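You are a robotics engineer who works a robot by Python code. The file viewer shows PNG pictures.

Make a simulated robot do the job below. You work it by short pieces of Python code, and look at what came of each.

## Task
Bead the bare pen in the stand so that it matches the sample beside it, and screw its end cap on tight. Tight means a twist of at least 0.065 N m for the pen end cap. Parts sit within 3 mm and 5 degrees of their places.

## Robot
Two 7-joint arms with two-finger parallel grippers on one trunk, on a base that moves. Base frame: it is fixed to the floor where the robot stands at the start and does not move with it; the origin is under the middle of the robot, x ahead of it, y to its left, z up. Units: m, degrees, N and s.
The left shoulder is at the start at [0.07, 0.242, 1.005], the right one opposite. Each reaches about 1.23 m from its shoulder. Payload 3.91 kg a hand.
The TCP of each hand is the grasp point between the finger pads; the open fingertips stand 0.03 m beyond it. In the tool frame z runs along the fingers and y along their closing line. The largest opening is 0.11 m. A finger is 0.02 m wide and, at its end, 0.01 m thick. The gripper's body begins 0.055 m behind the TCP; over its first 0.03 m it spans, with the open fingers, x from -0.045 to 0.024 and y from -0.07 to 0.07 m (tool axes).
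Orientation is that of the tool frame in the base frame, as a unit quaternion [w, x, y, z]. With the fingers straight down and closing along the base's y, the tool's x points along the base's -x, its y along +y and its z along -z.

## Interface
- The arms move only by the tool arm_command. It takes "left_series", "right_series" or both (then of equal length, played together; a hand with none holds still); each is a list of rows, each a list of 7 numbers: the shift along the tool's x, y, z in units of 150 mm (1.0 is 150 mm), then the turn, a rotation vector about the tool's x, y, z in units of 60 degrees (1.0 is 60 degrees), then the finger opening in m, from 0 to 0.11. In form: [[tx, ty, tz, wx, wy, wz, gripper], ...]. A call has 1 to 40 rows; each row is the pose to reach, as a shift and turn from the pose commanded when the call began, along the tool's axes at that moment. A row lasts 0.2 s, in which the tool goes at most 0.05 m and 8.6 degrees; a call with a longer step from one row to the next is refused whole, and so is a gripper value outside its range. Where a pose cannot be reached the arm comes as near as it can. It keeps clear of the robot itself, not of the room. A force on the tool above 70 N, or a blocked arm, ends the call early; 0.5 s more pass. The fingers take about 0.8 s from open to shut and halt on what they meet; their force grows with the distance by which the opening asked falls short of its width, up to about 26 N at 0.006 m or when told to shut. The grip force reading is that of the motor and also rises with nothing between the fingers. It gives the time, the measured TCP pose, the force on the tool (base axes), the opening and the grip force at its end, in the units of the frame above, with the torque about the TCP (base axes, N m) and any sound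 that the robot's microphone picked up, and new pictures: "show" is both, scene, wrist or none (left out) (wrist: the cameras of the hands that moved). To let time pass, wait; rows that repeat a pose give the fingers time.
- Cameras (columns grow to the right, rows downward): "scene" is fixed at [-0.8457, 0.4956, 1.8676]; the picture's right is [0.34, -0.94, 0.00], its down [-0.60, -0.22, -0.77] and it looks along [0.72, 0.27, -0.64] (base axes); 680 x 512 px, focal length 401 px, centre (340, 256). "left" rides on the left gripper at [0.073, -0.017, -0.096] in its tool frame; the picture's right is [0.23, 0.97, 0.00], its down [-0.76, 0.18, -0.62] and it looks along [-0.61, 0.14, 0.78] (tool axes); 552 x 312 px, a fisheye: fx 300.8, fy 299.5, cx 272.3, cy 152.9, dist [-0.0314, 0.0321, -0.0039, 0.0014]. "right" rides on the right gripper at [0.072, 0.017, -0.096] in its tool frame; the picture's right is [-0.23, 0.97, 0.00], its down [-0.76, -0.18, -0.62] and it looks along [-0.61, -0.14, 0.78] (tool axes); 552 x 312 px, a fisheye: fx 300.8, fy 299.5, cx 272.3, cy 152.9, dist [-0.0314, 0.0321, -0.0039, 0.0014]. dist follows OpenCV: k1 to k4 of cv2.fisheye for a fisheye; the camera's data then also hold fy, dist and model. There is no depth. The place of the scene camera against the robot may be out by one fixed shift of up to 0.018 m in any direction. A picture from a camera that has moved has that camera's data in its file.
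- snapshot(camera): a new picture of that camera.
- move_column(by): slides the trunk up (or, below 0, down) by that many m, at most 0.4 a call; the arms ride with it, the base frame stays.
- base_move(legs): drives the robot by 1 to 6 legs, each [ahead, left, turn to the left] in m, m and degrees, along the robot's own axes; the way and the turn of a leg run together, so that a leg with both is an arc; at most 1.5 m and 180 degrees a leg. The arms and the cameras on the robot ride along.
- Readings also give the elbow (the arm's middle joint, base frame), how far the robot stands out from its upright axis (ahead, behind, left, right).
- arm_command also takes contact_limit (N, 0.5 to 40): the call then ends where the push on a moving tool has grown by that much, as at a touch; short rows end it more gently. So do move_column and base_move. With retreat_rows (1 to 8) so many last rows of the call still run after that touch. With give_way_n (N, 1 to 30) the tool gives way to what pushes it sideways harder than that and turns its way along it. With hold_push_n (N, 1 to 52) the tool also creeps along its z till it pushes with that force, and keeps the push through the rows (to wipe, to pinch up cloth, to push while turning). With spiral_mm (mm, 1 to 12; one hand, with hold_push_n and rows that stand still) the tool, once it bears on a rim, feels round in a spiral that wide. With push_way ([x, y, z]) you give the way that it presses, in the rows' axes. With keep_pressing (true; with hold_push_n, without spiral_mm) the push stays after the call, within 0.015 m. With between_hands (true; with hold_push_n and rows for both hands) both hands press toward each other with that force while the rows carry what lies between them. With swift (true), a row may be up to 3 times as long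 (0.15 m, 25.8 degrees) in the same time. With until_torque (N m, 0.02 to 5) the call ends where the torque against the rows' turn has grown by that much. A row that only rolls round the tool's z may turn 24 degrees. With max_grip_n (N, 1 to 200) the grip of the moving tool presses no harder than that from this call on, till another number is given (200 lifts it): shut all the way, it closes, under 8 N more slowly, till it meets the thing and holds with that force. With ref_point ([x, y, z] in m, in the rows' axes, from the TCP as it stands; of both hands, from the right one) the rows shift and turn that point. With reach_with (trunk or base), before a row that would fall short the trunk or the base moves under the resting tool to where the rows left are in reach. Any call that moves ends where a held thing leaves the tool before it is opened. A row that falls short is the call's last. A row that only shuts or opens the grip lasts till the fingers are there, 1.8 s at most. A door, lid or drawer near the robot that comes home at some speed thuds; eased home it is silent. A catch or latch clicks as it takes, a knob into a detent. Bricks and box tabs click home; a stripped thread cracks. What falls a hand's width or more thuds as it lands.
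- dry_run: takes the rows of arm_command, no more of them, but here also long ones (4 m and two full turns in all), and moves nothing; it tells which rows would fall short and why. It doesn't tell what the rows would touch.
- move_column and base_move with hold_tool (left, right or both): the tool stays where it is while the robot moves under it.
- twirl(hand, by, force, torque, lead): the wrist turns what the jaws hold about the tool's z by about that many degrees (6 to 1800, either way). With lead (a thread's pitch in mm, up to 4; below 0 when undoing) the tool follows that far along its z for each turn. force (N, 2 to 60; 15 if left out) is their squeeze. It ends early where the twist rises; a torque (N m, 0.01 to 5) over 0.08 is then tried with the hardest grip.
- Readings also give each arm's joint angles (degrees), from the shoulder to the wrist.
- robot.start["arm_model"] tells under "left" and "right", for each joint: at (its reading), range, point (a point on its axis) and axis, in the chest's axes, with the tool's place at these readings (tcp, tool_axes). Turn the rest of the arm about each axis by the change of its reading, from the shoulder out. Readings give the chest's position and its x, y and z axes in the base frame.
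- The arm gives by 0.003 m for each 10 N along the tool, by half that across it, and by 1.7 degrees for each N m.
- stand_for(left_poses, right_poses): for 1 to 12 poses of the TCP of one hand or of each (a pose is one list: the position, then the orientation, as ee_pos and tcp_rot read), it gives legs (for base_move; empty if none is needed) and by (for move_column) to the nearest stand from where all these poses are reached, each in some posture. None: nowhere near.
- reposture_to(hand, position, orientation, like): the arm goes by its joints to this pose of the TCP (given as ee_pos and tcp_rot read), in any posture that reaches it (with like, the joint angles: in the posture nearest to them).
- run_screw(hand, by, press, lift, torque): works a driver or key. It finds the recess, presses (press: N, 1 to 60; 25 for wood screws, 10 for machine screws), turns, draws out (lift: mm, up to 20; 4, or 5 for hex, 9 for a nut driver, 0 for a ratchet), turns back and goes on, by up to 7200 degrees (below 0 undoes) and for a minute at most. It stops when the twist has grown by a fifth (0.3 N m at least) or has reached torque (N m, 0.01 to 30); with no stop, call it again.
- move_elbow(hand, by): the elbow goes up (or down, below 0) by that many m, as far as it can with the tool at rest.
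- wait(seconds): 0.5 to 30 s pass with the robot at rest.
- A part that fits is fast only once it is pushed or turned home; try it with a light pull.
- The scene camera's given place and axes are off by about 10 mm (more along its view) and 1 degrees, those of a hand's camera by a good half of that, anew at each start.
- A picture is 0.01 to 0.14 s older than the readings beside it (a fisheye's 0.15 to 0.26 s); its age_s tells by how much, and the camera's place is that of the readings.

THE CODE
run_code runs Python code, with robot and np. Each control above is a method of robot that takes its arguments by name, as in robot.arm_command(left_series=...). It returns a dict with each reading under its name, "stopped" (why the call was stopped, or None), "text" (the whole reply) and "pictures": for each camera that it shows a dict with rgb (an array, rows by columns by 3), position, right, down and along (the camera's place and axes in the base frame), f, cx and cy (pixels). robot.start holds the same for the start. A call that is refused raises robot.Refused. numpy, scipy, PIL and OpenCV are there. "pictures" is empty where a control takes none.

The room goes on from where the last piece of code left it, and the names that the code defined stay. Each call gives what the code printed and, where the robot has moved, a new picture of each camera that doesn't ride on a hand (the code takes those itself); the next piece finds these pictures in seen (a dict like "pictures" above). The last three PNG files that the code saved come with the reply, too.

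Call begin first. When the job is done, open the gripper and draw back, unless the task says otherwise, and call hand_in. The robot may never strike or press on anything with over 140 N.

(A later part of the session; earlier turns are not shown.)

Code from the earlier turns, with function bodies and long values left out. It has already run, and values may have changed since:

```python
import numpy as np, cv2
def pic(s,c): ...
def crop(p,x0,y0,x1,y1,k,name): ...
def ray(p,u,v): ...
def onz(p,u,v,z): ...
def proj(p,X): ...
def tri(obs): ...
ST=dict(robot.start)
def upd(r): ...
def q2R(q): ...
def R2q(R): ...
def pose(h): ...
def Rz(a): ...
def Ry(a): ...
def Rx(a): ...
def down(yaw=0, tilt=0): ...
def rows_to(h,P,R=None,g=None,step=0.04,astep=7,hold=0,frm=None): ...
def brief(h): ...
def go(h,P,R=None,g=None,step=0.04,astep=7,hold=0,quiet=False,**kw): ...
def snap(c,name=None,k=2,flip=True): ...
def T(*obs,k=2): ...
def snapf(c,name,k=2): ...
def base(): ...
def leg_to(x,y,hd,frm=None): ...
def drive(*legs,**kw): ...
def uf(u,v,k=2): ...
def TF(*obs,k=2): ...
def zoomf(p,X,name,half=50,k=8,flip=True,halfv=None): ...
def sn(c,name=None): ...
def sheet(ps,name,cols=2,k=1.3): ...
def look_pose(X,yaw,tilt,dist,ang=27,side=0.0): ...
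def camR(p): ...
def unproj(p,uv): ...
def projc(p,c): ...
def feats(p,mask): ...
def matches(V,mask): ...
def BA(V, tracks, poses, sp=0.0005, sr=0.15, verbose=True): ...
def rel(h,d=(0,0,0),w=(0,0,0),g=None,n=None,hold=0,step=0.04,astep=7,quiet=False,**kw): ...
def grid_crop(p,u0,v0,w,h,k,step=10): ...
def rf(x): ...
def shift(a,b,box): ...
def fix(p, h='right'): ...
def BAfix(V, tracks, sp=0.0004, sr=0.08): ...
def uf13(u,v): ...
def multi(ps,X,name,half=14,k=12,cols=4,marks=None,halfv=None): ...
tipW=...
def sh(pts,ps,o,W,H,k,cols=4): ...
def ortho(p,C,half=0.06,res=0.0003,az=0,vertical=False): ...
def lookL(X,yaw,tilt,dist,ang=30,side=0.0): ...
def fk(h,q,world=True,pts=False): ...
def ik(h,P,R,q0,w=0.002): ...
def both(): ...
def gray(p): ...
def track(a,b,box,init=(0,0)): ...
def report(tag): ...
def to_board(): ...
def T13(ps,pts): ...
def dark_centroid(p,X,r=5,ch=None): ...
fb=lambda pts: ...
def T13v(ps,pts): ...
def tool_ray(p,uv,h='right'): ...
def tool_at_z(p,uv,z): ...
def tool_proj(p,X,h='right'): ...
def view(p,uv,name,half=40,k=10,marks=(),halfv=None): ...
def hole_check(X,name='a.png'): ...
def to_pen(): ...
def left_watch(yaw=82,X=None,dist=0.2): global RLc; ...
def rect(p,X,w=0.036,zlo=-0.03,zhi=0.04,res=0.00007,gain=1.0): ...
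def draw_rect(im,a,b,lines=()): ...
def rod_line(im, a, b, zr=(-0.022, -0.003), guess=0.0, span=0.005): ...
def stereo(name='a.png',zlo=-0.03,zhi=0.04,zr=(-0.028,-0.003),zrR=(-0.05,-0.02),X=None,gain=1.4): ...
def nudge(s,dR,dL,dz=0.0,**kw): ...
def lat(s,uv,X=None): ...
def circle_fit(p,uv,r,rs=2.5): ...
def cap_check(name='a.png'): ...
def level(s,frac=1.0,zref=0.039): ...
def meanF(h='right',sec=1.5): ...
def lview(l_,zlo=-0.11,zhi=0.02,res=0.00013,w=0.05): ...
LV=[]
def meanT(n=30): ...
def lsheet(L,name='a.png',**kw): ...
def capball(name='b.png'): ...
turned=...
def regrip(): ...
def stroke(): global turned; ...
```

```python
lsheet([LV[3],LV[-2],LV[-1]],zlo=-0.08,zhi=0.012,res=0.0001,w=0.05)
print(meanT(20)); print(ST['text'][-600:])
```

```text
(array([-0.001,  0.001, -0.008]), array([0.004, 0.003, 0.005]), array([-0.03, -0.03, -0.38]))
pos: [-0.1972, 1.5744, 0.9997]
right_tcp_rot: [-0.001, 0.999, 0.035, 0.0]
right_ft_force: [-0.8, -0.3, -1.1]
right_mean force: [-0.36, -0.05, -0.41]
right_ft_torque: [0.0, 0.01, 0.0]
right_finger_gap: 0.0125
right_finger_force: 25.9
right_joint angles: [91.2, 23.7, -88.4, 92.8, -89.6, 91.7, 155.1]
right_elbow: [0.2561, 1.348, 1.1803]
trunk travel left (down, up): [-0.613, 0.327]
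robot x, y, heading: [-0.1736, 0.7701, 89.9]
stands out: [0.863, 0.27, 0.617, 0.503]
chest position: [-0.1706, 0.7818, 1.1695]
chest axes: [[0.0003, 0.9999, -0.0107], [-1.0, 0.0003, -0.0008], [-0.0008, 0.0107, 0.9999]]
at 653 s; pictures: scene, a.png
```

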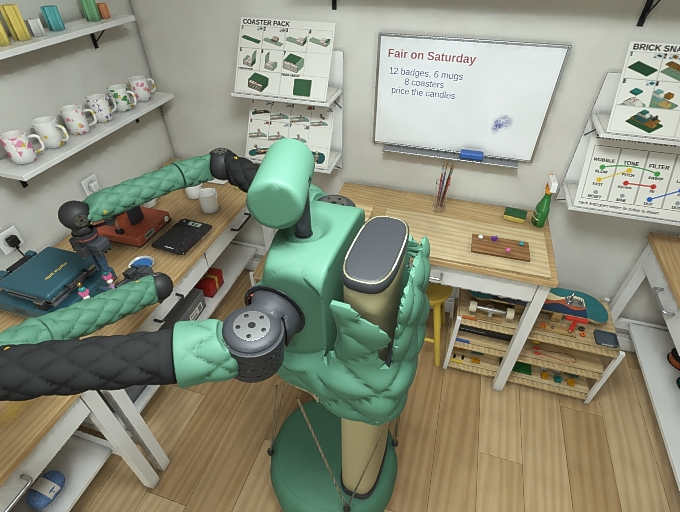

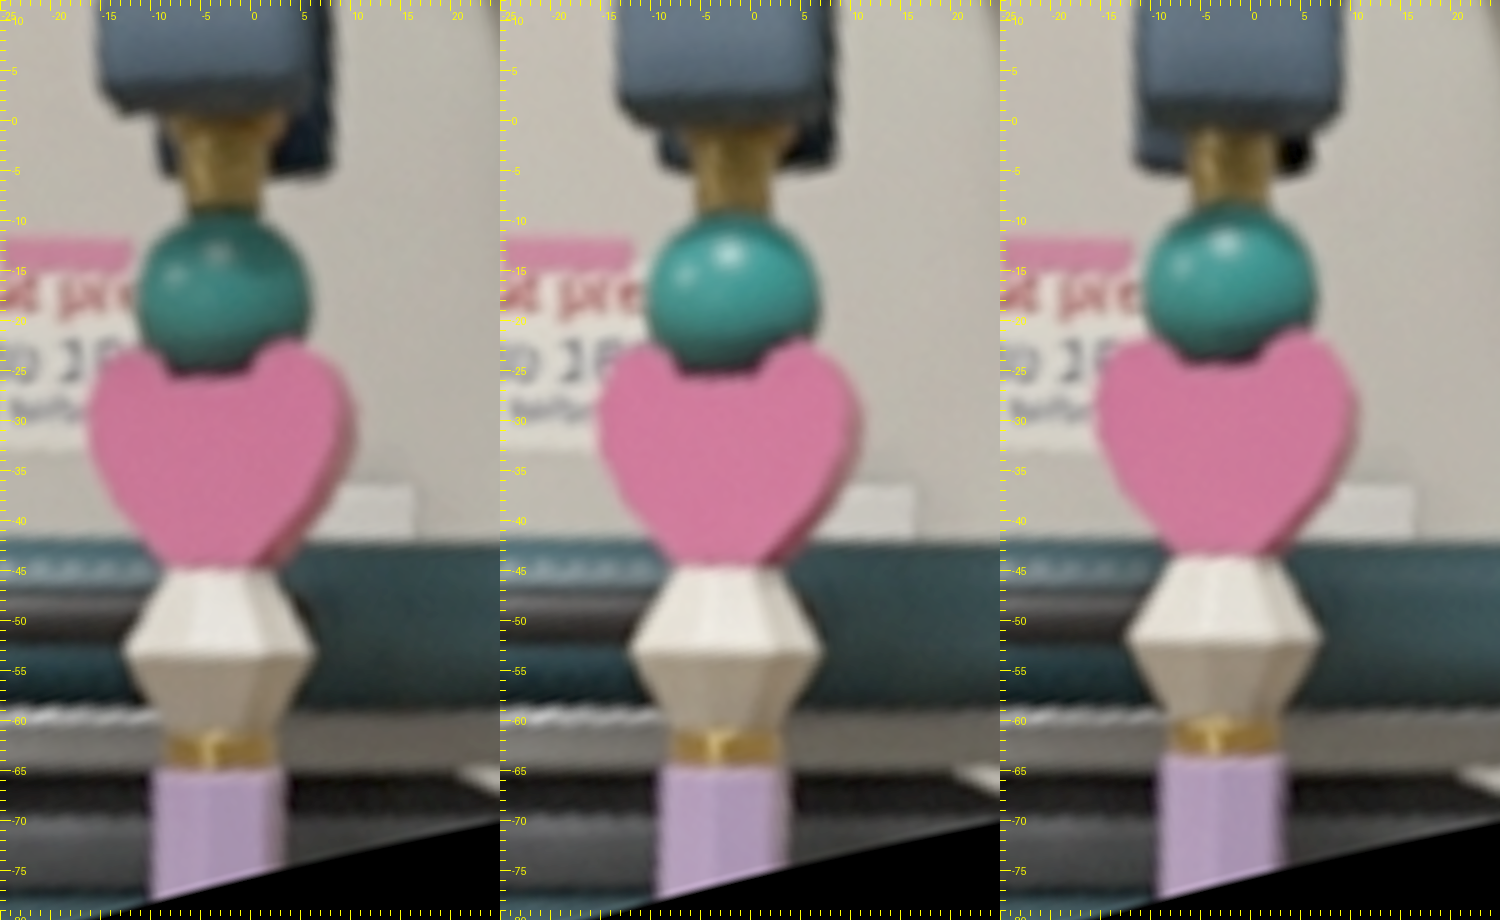

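```python
rel('right',(0,0,0.0011),n=3,contact_limit=2.5); print(meanT(6))
LV.append(snap('left'))
rel('right',g=0.022,hold=1,quiet=True)
rel('right',(0,0,0),w=(0,0,-80),astep=12,quiet=True)
upd(robot.wait(seconds=0.5)); LV.append(snap('left'))
rel('right',(0,0,0),w=(0,0,-(ST['right_joint angles'][6]+13)),astep=12,quiet=True)
p,c,t=capball()
lsheet([LV[1],LV[-2],LV[-1]],zlo=-0.03,zhi=0.012,res=0.00006,w=0.03)
```

```text
right p=[-0.1985  1.5752  0.999 ] z=[-0.     0.002 -1.   ] yaw=-176.0 F=[0.1, 0.1, -1.1] T=[-0.02, -0.07, 0.0] gap=0.0125 gf=25.9 q=[91.1, 23.7, -88.5, 92.8, -89.6, 91.7, 155.1] t=654.9 stop=None
(array([-0.01 ,  0.   , -0.003]), array([0.011, 0.015, 0.01 ]), array([-0.07, -0.16, -0.45]))
ball px [263.74 129.25] 14.11 tool [ 0.98 -1.09 25.89] [-0.1968  1.5738  1.0004] [ 0.0029  0.0026 -1.    ]
at 664 s; pictures: scene, b.png, a.png
```

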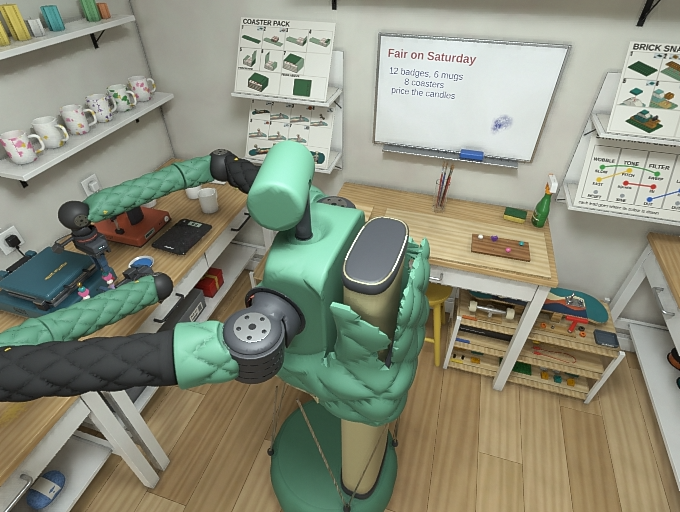

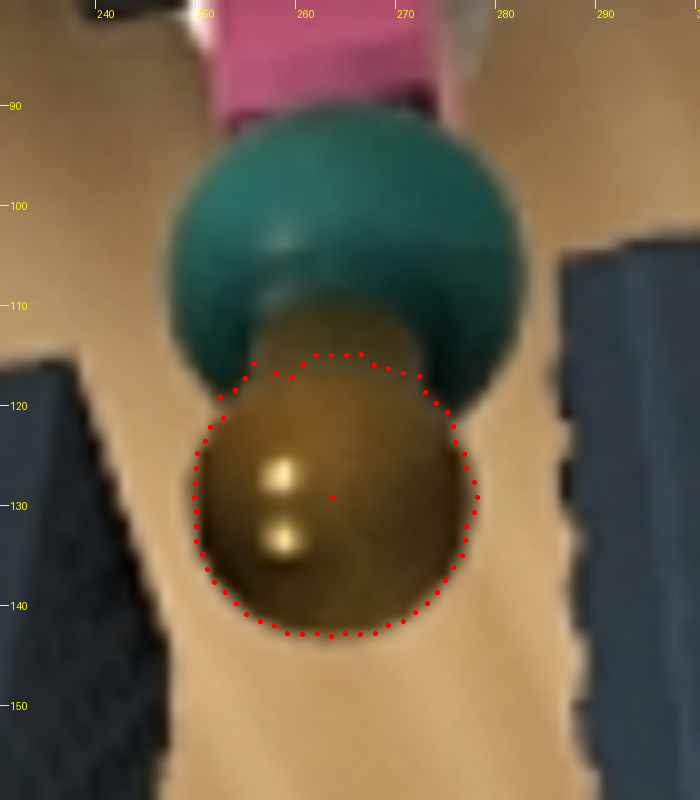

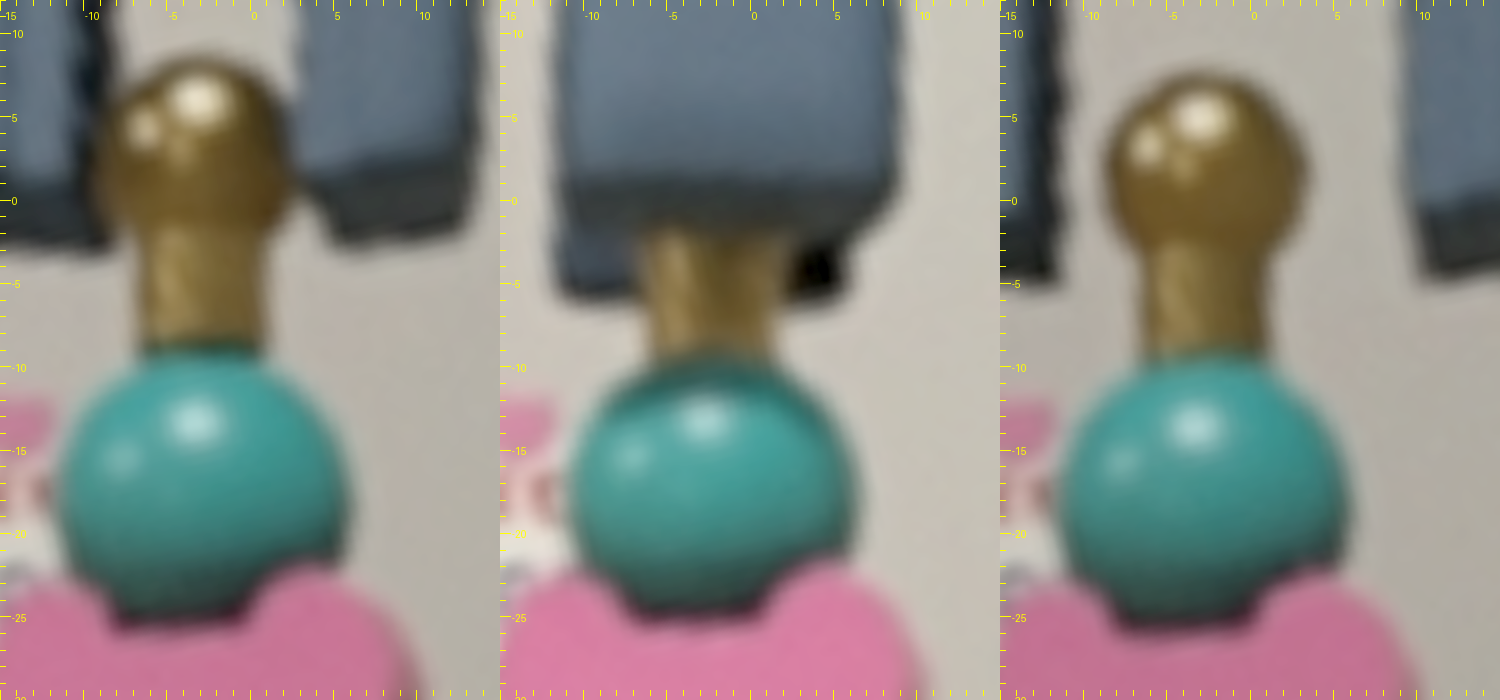

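```python
def capball(name='b.png'):
    p=fix(sn('right')); c,r,pts=circle_fit(p,(266,131),13.8,2.5)
    t=tool_at_z(p,c,p['tool'][0][2]-0.9738); print('ball px',np.round(c,2),round(r,2),'tool',np.round(t*1e3,2),np.round(p['tool'][0],4),np.round(p['tool'][1][:,2],4))
    view(p,(266,120),name,half=35,halfv=40,k=10,marks=[c]+list(pts)); return p,c,t
def centre_grip():
    for i in range(4):
        p,c,t=capball()
        if abs(t[0])<0.0006 and abs(t[1]+0.0002)<0.0004 and abs(t[2]-0.026)<0.0012: break
        rel('right',(0.6*t[0],0.6*(t[1]+0.0002),0.6*(t[2]-0.026)),quiet=True)
    rel('right',g=0.0,hold=4,max_grip_n=6,quiet=True)
    rel('right',g=0.0,hold=3,max_grip_n=200)
def regrip():
    rel('right',g=0.022,hold=1,quiet=True)
    rel('right',(0,0,0),w=(0,0,-(ST['right_joint angles'][6]+13)),astep=12,quiet=True)
    centre_grip()
def stroke():
    global turned
    dz=0.0003
    for i in range(6):
        y0=ST['right_joint angles'][6]
        r=rel('right',(0,0,dz),w=(0,0,28),astep=4,until_torque=0.035,quiet=True)
        turned+=ST['right_joint angles'][6]-y0
        m=meanT(12); print('turned',round(turned),m,r['stopped'],ST['right_ee_pos'])
        dz=0.0003 if m[2][2]<0.3 else 0.00004
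        if m[0][2]>0.035 or r['stopped']: return True
    return False
centre_grip(); LV.append(snap('left')); hit=stroke()
LV.append(snap('left')); lsheet([LV[0],LV[-2],LV[-1]],zlo=-0.08,zhi=0.012,res=0.0001,w=0.05)
```

```text
ball px [263.77 129.24] 14.13 tool [ 0.73 -1.14 26.28] [-0.1971  1.5738  1.0001] [ 0.0029  0.0026 -1.    ]
ball px [266.49 130.91] 14.19 tool [ 0.62  0.21 24.55] [-0.197   1.5731  0.9984] [ 0.0036  0.0032 -1.    ]
ball px [264.96 130.44] 14.06 tool [ 0.42 -0.61 25.52] [-0.1982  1.5738  0.9993] [ 0.0037  0.0023 -1.    ]
ball px [266.33 129.96] 13.99 tool [-0.11 -0.06 26.52] [-0.1977  1.5738  1.0003] [ 0.0029  0.004  -1.    ]
right p=[-0.1988  1.5742  1.002 ] z=[ 0.006 -0.    -1.   ] yaw=-7.9 F=[-0.4, -0.4, 0.1] T=[0.0, 0.04, 0.0] gap=0.0122 gf=26.5 q=[91.2, 23.4, -87.9, 92.6, -89.4, 92.7, -12.8] t=670.4 stop=None
turned 702 (array([ 0.008,  0.008, -0.003]), array([0.006, 0.005, 0.005]), array([-0.12,  0.06,  0.46])) None [-0.1993, 1.5742, 1.0005]
turned 729 (array([ 0.008, -0.006,  0.009]), array([0.004, 0.007, 0.004]), array([0.14, 0.12, 1.64])) None [-0.1994, 1.5736, 1.0004]
turned 757 (array([-0.   , -0.022,  0.013]), array([0.008, 0.004, 0.004]), array([0.14, 0.12, 1.77])) None [-0.1997, 1.5736, 1.0004]
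turned 786 (array([0.04 , 0.022, 0.019]), array([0.006, 0.006, 0.006]), array([-0.06,  0.44,  1.9 ])) None [-0.1991, 1.5732, 1.0003]
turned 814 (array([-0.023, -0.017,  0.009]), array([0.007, 0.008, 0.005]), array([ 0.28, -0.08,  2.87])) None [-0.1993, 1.5738, 1.0003]
turned 841 (array([-0.002, -0.008,  0.017]), array([0.004, 0.005, 0.006]), array([-0.21, -0.08,  1.6 ])) None [-0.1975, 1.5743, 1.0007]
at 718 s; pictures: scene, b.png, a.png
```

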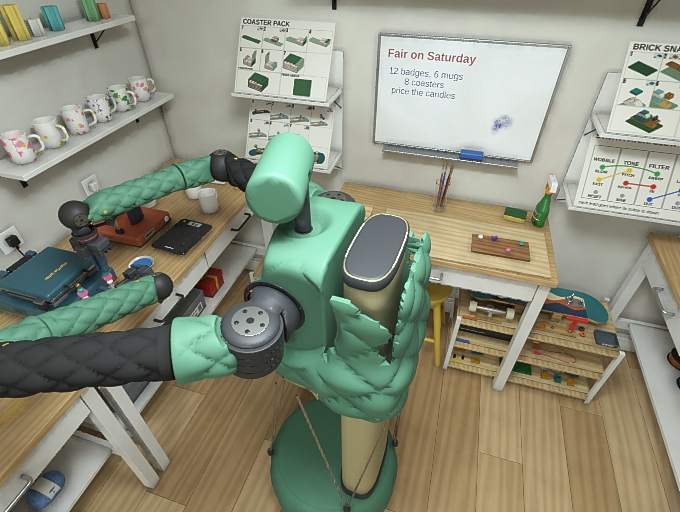

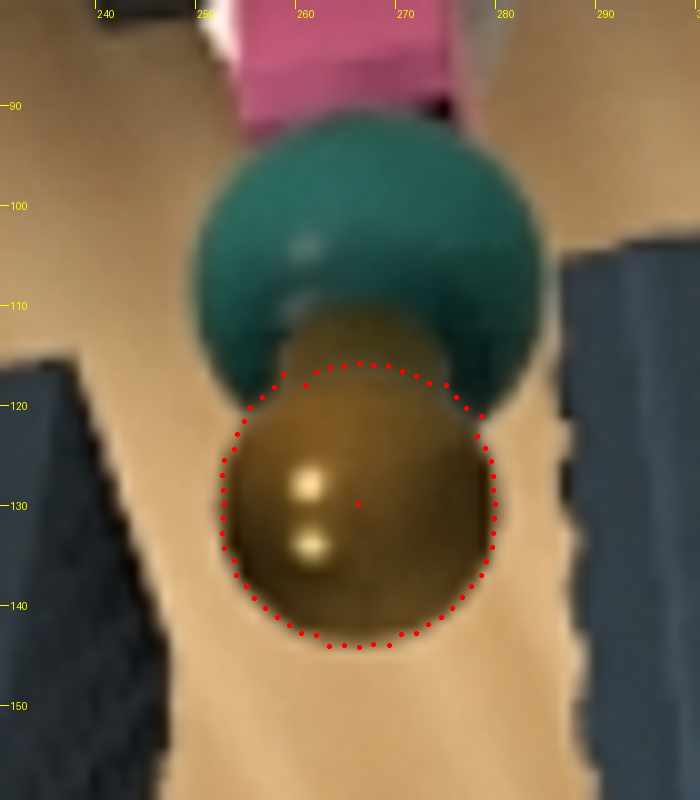

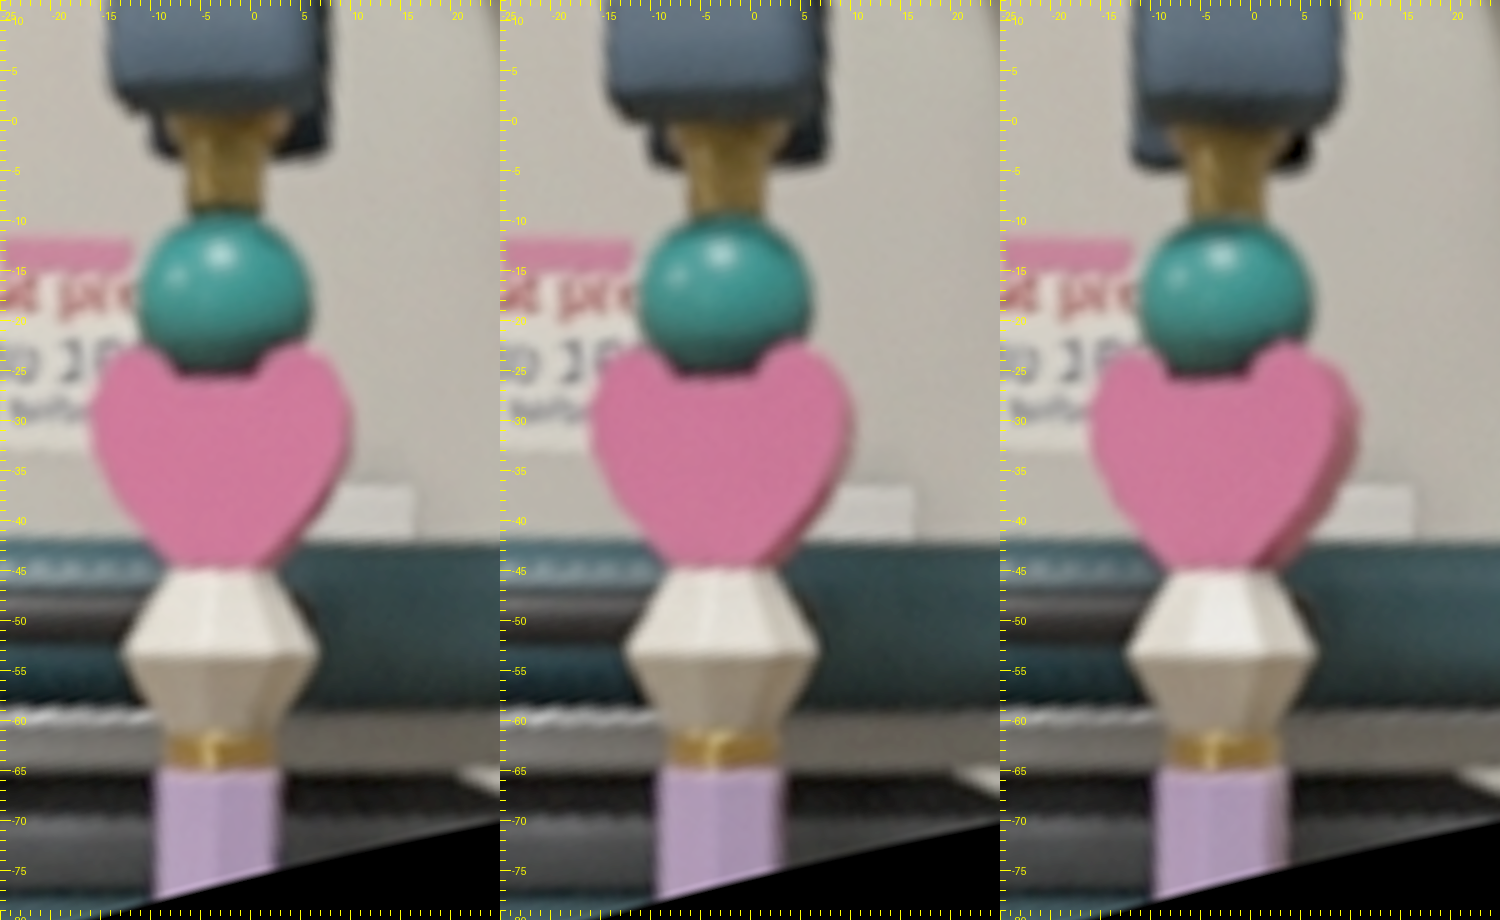

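```python
def regrip():
    rel('right',g=0.022,hold=1,quiet=True)
    rel('right',(0,0,0),w=(0,0,-(ST['right_joint angles'][6]-77)),astep=12,quiet=True)
    upd(robot.wait(seconds=0.5)); CV.append(snap('left'))
    rel('right',(0,0,0),w=(0,0,-(ST['right_joint angles'][6]+13)),astep=12,quiet=True)
    centre_grip()
CV=[LV[1],LV[-3]]
regrip(); LV.append(snap('left')); hit=stroke()
LV.append(snap('left')); lsheet([LV[0],LV[-2],LV[-1]],zlo=-0.08,zhi=0.012,res=0.0001,w=0.05)
lsheet(CV,'c.png',zlo=-0.03,zhi=0.012,res=0.00006,w=0.03)
```

```text
ball px [266.54 129.97] 14.13 tool [ 0.58  0.21 25.42] [-0.1971  1.5723  0.9992] [ 0.0032  0.0045 -1.    ]
ball px [266.26 130.01] 13.99 tool [3.200e-01 1.000e-02 2.583e+01] [-0.1975  1.5725  0.9996] [ 0.0033  0.0044 -1.    ]
right p=[-0.1983  1.5743  0.9995] z=[-0.    -0.004 -1.   ] yaw=-7.7 F=[-1.0, -0.5, 1.3] T=[-0.08, 0.02, 0.0] gap=0.012 gf=21.7 q=[88.9, 23.5, -86.9, 92.7, -91.3, 92.6, -13.2] t=727.4 stop=None
turned 869 (array([ 0.003, -0.017, -0.002]), array([0.005, 0.006, 0.006]), array([ 0.12, -0.02,  1.8 ])) None [-0.1999, 1.5737, 1.0003]
turned 897 (array([-0.015,  0.026,  0.008]), array([0.009, 0.011, 0.005]), array([-0.22,  0.01,  1.73])) None [-0.1994, 1.5737, 1.0002]
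turned 926 (array([-0.003, -0.008,  0.012]), array([0.008, 0.006, 0.007]), array([0.29, 0.22, 1.82])) None [-0.1998, 1.5733, 1.0001]
turned 954 (array([ 0.006, -0.017,  0.002]), array([0.006, 0.005, 0.007]), array([0.29, 0.03, 1.59])) None [-0.2001, 1.5737, 1.0001]
turned 982 (array([-0.021, -0.028,  0.001]), array([0.006, 0.007, 0.005]), array([ 0.4 , -0.12,  0.91])) None [-0.2003, 1.5737, 1.0]
turned 1010 (array([-0.017, -0.009,  0.012]), array([0.005, 0.007, 0.006]), array([0.38, 0.02, 1.83])) None [-0.1983, 1.5725, 0.9999]
at 775 s; pictures: scene, b.png, a.png, c.png
```

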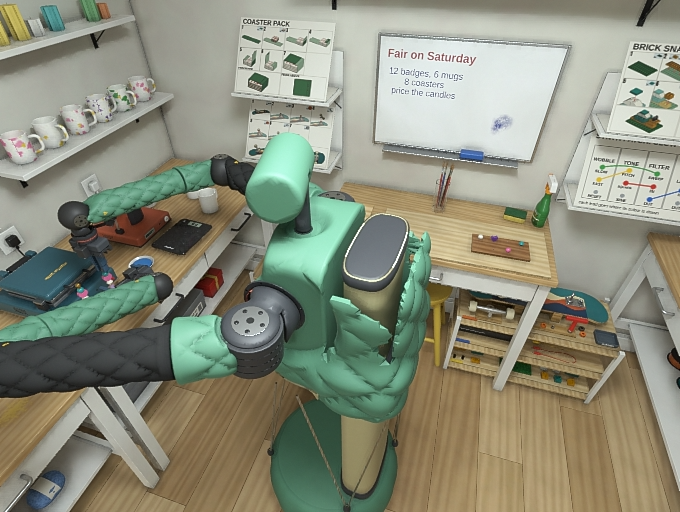

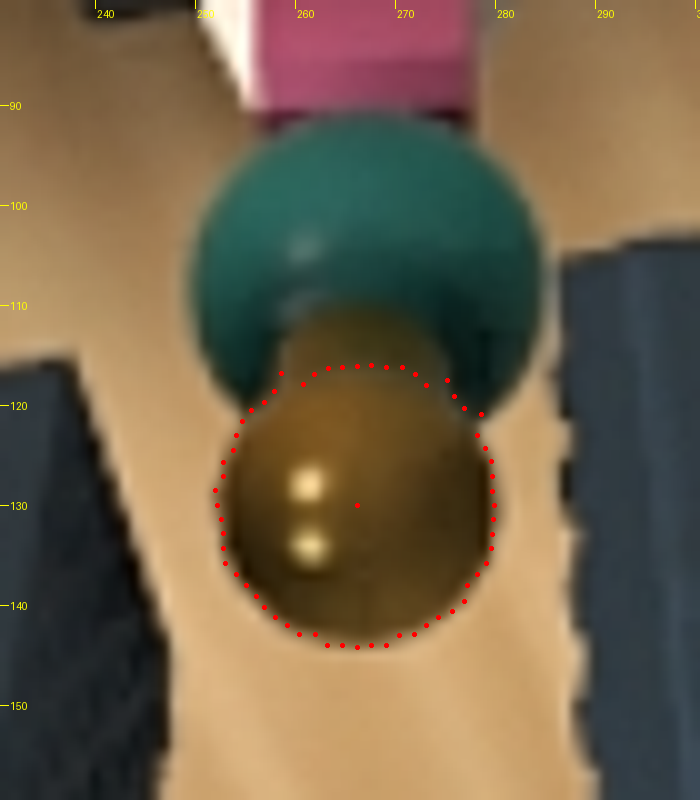

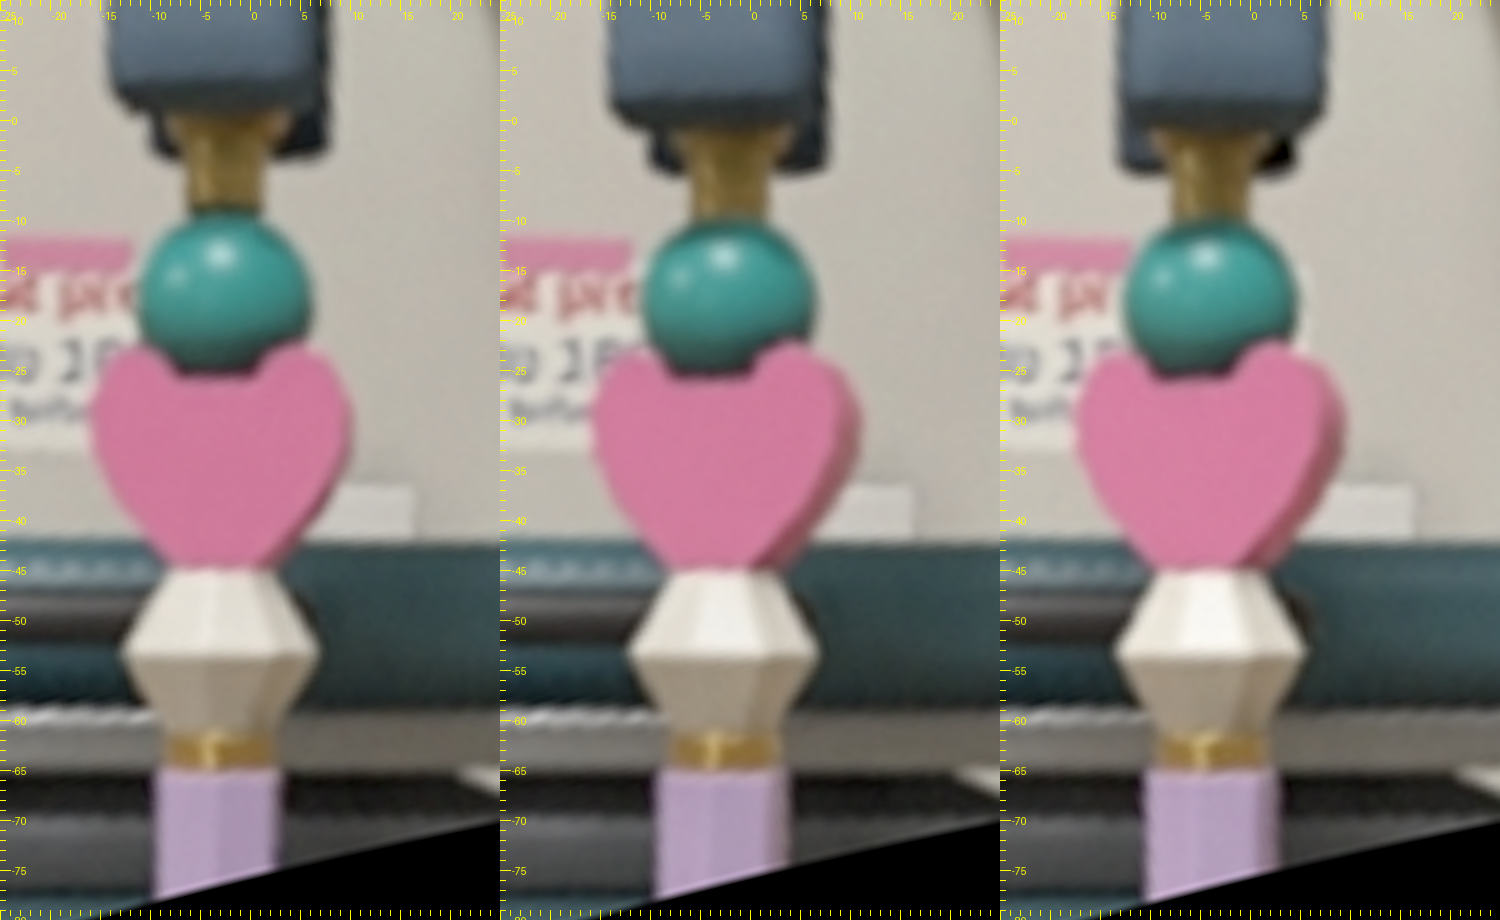

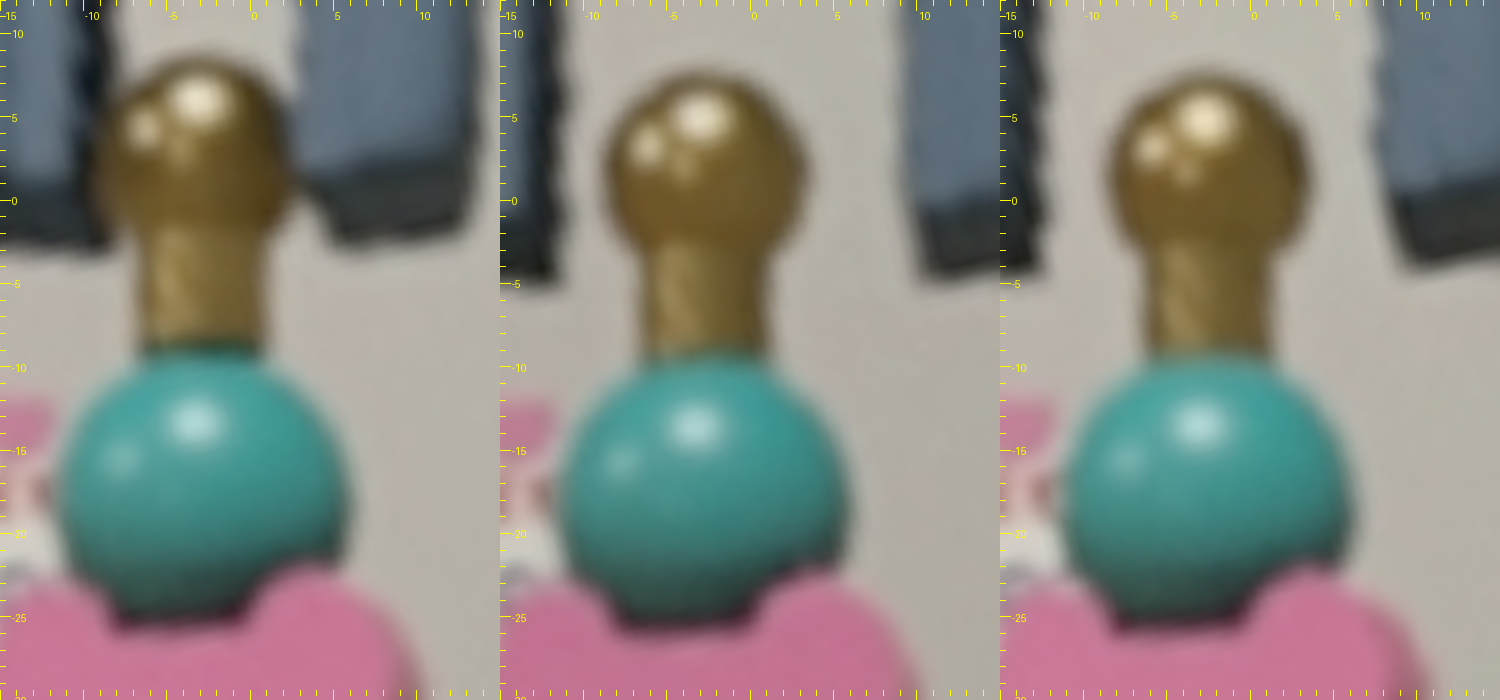

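```python
for k in range(2):
    regrip(); LV.append(snap('left')); hit=stroke()
    LV.append(snap('left'))
    if hit: break
lsheet([LV[0],LV[-2],LV[-1]],zlo=-0.08,zhi=0.012,res=0.0001,w=0.05)
lsheet(CV[-3:],'c.png',zlo=-0.03,zhi=0.012,res=0.00006,w=0.03)
```

```text
ball px [264.46 129.13] 14.22 tool [ 1.61 -0.56 24.91] [-0.1977  1.5741  0.9987] [ 0.0035 -0.0017 -1.    ]
ball px [265.5  130.99] 14.11 tool [-0.13 -0.47 25.77] [-0.1994  1.574   0.9996] [ 0.0025 -0.001  -1.    ]
right p=[-0.1996  1.574   0.9994] z=[ 0.006 -0.    -1.   ] yaw=-8.0 F=[-0.8, 0.0, -0.6] T=[-0.06, -0.05, 0.03] gap=0.0123 gf=25.7 q=[87.9, 23.3, -85.5, 92.6, -92.3, 93.8, -12.8] t=784.3 stop=None
turned 1038 (array([ 0.013, -0.023, -0.001]), array([0.006, 0.008, 0.005]), array([ 0.34, -0.09,  1.39])) None [-0.1998, 1.5739, 0.9988]
turned 1066 (array([-0.027,  0.042,  0.   ]), array([0.008, 0.006, 0.007]), array([-0.34, -0.38, -0.02])) None [-0.1997, 1.5738, 0.9993]
turned 1094 (array([0.012, 0.005, 0.009]), array([0.008, 0.007, 0.005]), array([-0.05,  0.08,  0.09])) None [-0.1994, 1.5716, 1.0013]
turned 1122 (array([-0.021, -0.022,  0.009]), array([0.006, 0.007, 0.004]), array([ 0.12, -0.2 , -0.04])) None [-0.1994, 1.574, 1.0011]
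turned 1150 (array([-0.012, -0.018,  0.005]), array([0.008, 0.006, 0.005]), array([-0.04, -0.17, -0.01])) None [-0.1995, 1.5747, 0.9999]
turned 1178 (array([-0.028,  0.004,  0.01 ]), array([0.005, 0.005, 0.004]), array([ 0.15,  0.08, -0.01])) None [-0.1998, 1.5744, 0.999]
ball px [265.38 130.9 ] 14.05 tool [ 0.07 -0.48 25.57] [-0.199   1.5737  0.9994] [ 0.0046  0.0047 -1.    ]
right p=[-0.1999  1.5732  0.9994] z=[ 0.006  0.002 -1.   ] yaw=-7.9 F=[0.3, 0.1, 2.0] T=[0.07, 0.01, -0.01] gap=0.0123 gf=26.2 q=[87.1, 23.3, -84.5, 92.7, -93.2, 94.5, -12.8] t=841.8 stop=None
turned 1206 (array([ 0.008, -0.008,  0.018]), array([0.004, 0.004, 0.008]), array([-0.02, -0.13,  0.09])) None [-0.2003, 1.5733, 0.9998]
turned 1234 (array([-0.008, -0.02 ,  0.006]), array([0.007, 0.004, 0.005]), array([ 0.28, -0.04,  1.91])) None [-0.201, 1.5734, 0.9986]
turned 1262 (array([ 0.   , -0.022,  0.021]), array([0.005, 0.007, 0.004]), array([ 0.18, -0.32,  1.87])) None [-0.1988, 1.5738, 0.9984]
turned 1290 (array([-0.02 , -0.014,  0.009]), array([0.005, 0.004, 0.005]), array([ 0.06, -0.39,  1.54])) None [-0.1988, 1.574, 0.9984]
turned 1318 (array([0.022, 0.01 , 0.004]), array([0.007, 0.007, 0.006]), array([-0.06,  0.41,  2.06])) None [-0.1989, 1.5736, 0.9983]
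turned 1346 (array([-0.005, -0.016,  0.008]), array([0.006, 0.008, 0.006]), array([ 0.12, -0.23,  1.71])) None [-0.199, 1.574, 0.9982]
at 891 s; pictures: scene, b.png, a.png, c.png
```

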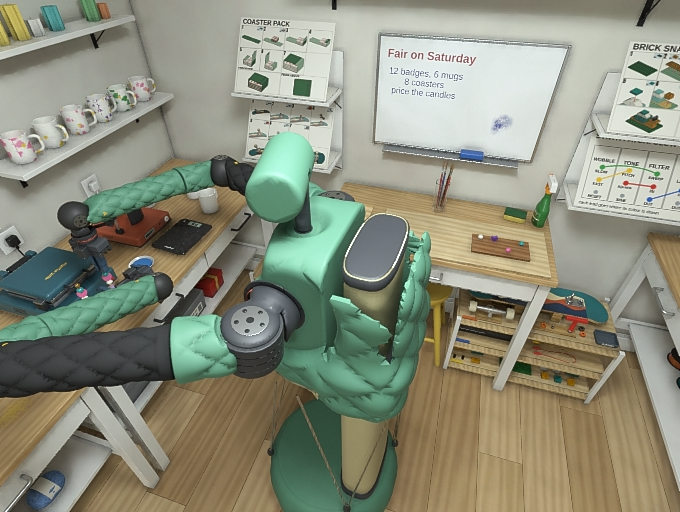

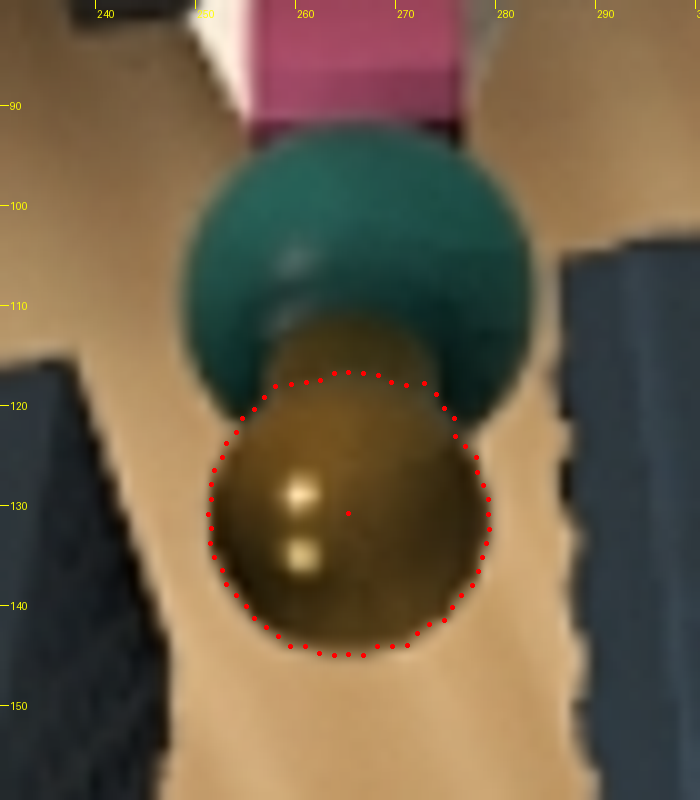

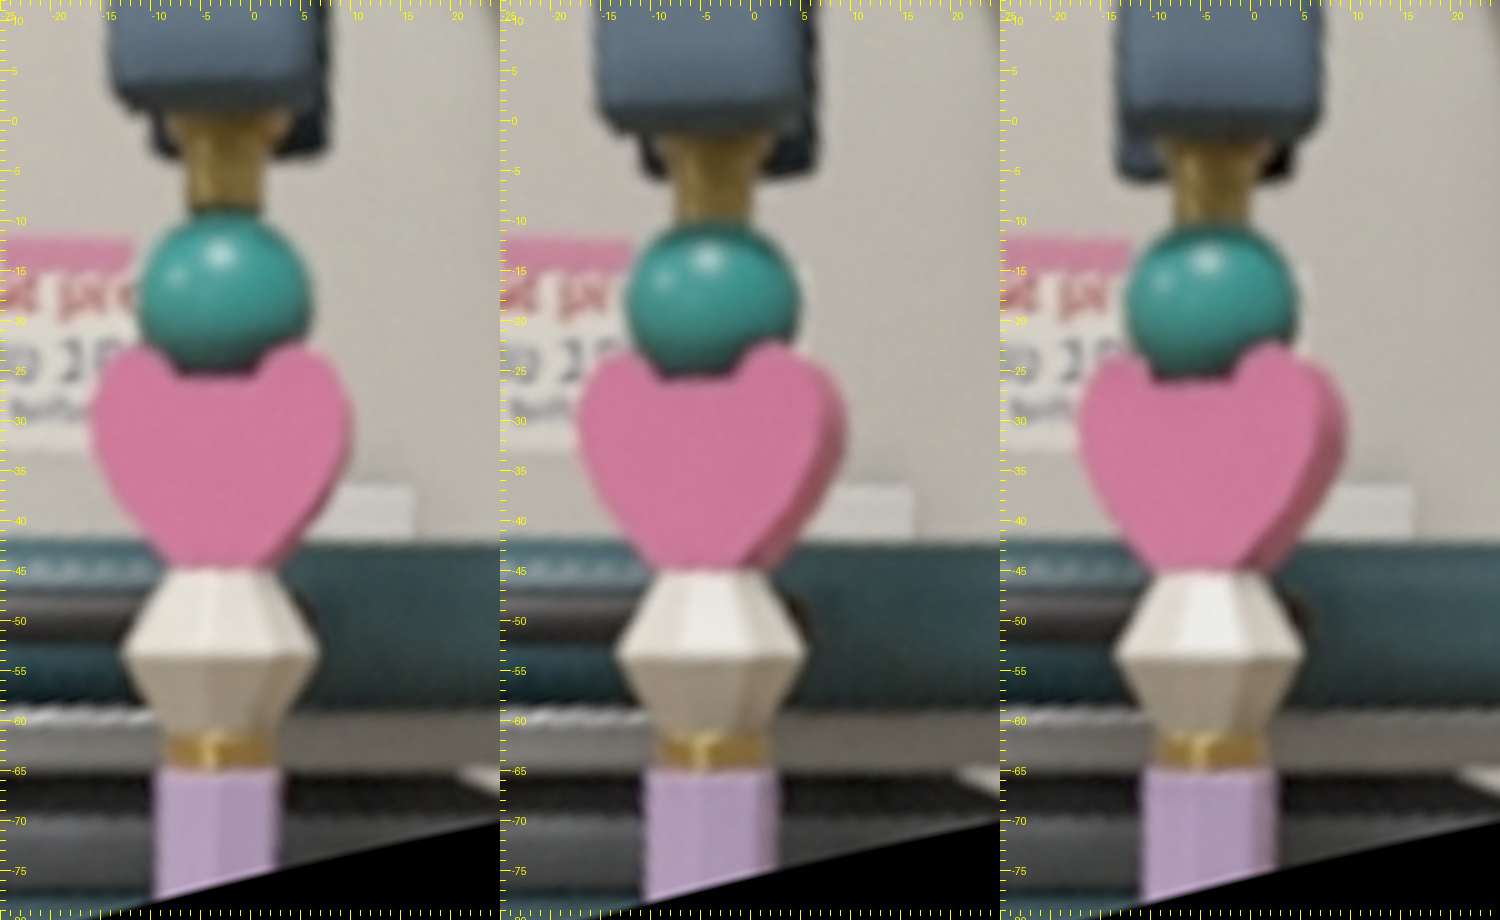

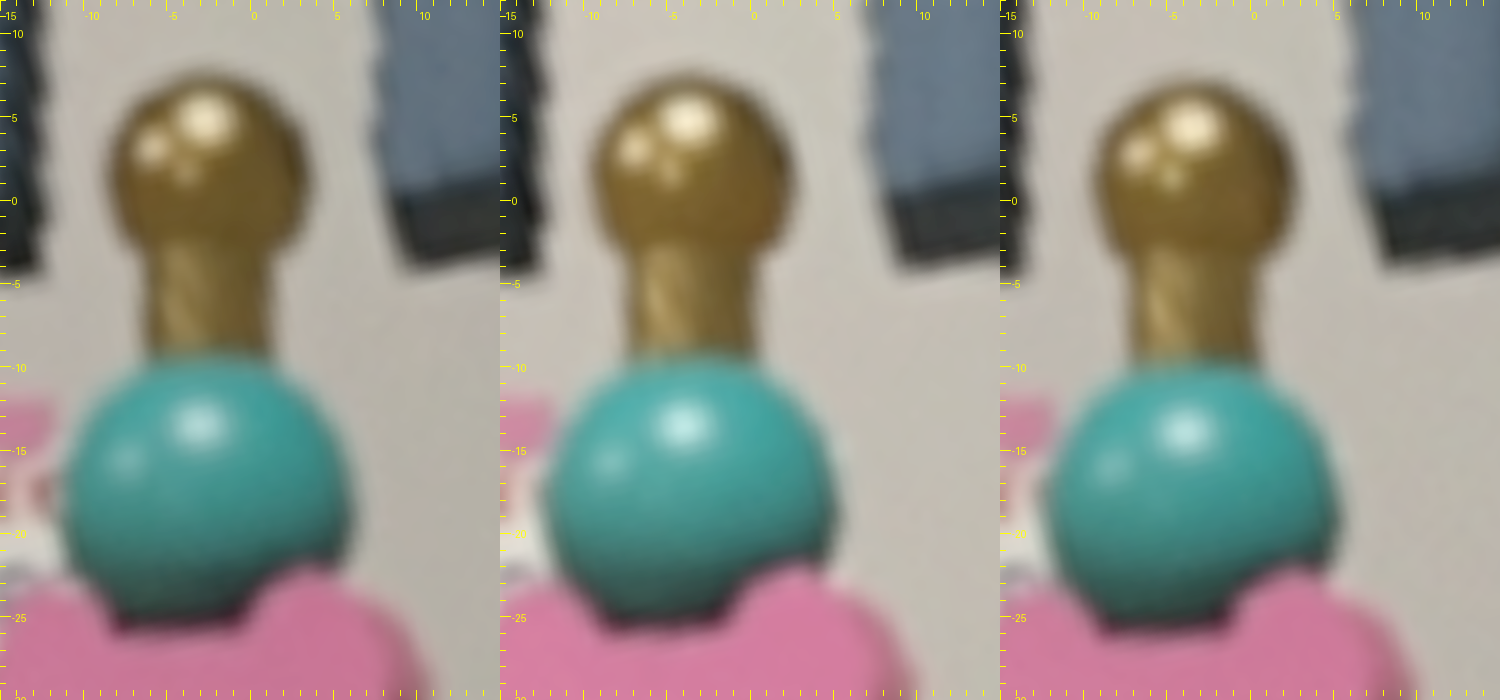

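```python
A=[snap('left')]
rel('right',(0,0,-0.004),n=6); print(meanT(10)); A.append(snap('left'))
lsheet(A,zlo=-0.08,zhi=0.015,res=0.0001,w=0.05)
```

```text
right p=[-0.1997  1.5743  1.0029] z=[ 0.002  0.    -1.   ] yaw=-175.9 F=[-1.3, 1.4, -3.9] T=[0.0, 0.07, 0.05] gap=0.0123 gf=25.7 q=[86.3, 23.3, -83.3, 92.8, -93.8, 95.2, 155.0] t=892.5 stop=None
(array([0.005, 0.002, 0.001]), array([0.008, 0.01 , 0.006]), array([-0.26,  0.11, -1.13]))
at 898 s; pictures: scene, a.png
```

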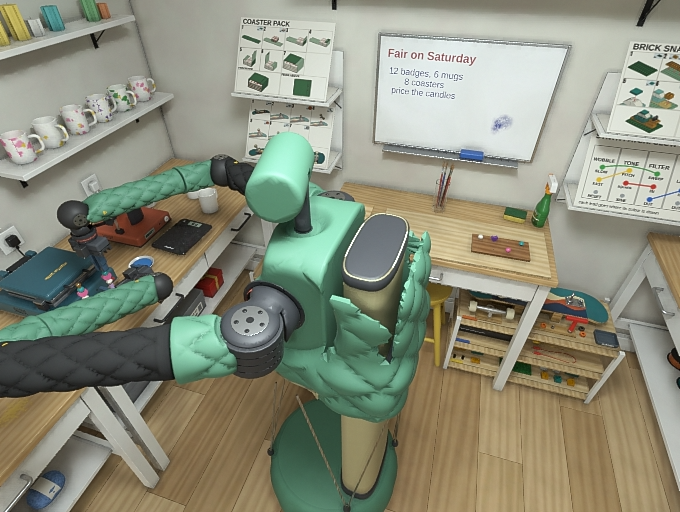

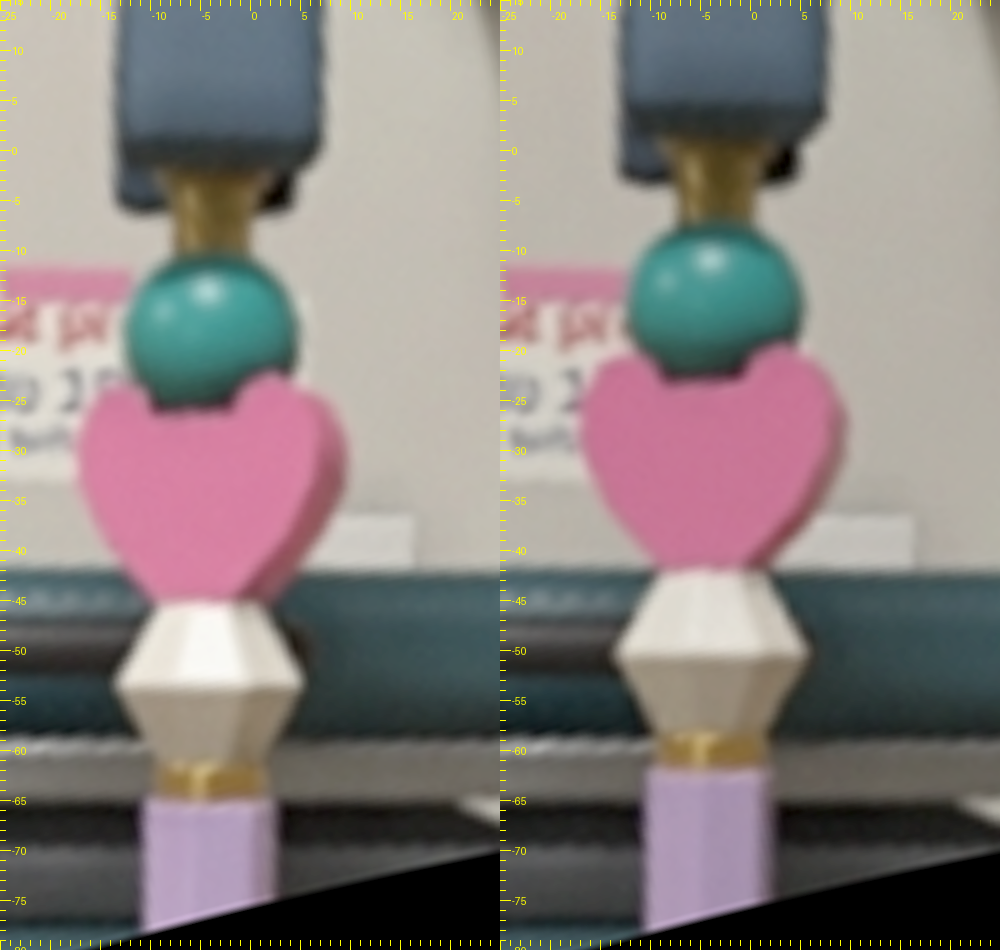

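```python
rel('right',(0,0,0.0033),n=8,contact_limit=3); print(meanT(6))
rel('right',g=0.022,hold=1,quiet=True)
rel('right',(0,0,0),w=(0,0,-(ST['right_joint angles'][6]-77)),astep=12,quiet=True)
upd(robot.wait(seconds=0.5)); CV.append(snap('left'))
def heights(l_,ref):
    out=[]
    ia,a,b,_=rect(ref,tipW,w=0.05,zlo=-0.075,zhi=0.015,res=0.0001); ib=rect(l_,tipW,w=0.05,zlo=-0.075,zhi=0.015,res=0.0001)[0]
    def tr(box,f):
        A=f(ia.astype(np.float32))[box[1]:box[3],box[0]:box[2]]; B=f(ib.astype(np.float32))
        y0=max(box[1]-25,0); x0=box[0]-30
        m=cv2.matchTemplate(B[y0:box[3]+25,x0:box[2]+30],A,cv2.TM_CCOEFF_NORMED); _,_,_,loc=cv2.minMaxLoc(m)
        return (y0+loc[1]-box[1])*0.1
    g=lambda im: im.mean(2)
    return dict(cap=tr((175,65,265,150),g),teal=tr((175,265,265,320),g),notch=tr((150,380,260,430),lambda im:im[...,0]-im[...,1]),heartbot=tr((170,580,250,620),lambda im:im[...,0]-im[...,1]),collar=tr((180,770,250,830),lambda im:im[...,0]-im[...,2]))
for n,l_ in zip([90,673,841,1010,1178,1346],CV):
    h=heights(l_,CV[1]); print(n,{k:round(v-h['collar'],2) for k,v in h.items()},h['collar'])
lsheet([CV[0],CV[2],CV[-1]],zlo=-0.075,zhi=0.015,res=0.0001,w=0.05)
```

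```text
right p=[-0.1999  1.5727  0.9981] z=[ 0.002  0.004 -1.   ] yaw=-175.9 F=[0.7, 0.4, 0.4] T=[0.06, 0.0, 0.02] gap=0.0123 gf=25.3 q=[86.2, 23.2, -83.5, 92.9, -94.1, 95.0, 155.1] t=899.6 stop=None
(array([ 0.053, -0.007,  0.   ]), array([0.007, 0.008, 0.007]), array([ 0.07,  0.33, -0.08]))
90 {'cap': -0.9, 'teal': -0.1, 'notch': -0.1, 'heartbot': -0.1, 'collar': 0.0} -0.1
673 {'cap': 0.0, 'teal': 0.0, 'notch': 0.0, 'heartbot': 0.0, 'collar': 0.0} 0.0
841 {'cap': 0.2, 'teal': 0.0, 'notch': 0.0, 'heartbot': 0.0, 'collar': 0.0} -0.1
1010 {'cap': 0.3, 'teal': 0.0, 'notch': -0.1, 'heartbot': -0.1, 'collar': 0.0} -0.1
1178 {'cap': 0.5, 'teal': 0.3, 'notch': 0.1, 'heartbot': 0.0, 'collar': 0.0} 0.0
1346 {'cap': 0.7, 'teal': 0.2, 'notch': 0.1, 'heartbot': 0.0, 'collar': 0.0} 0.0
at 906 s; pictures: scene, a.png
```

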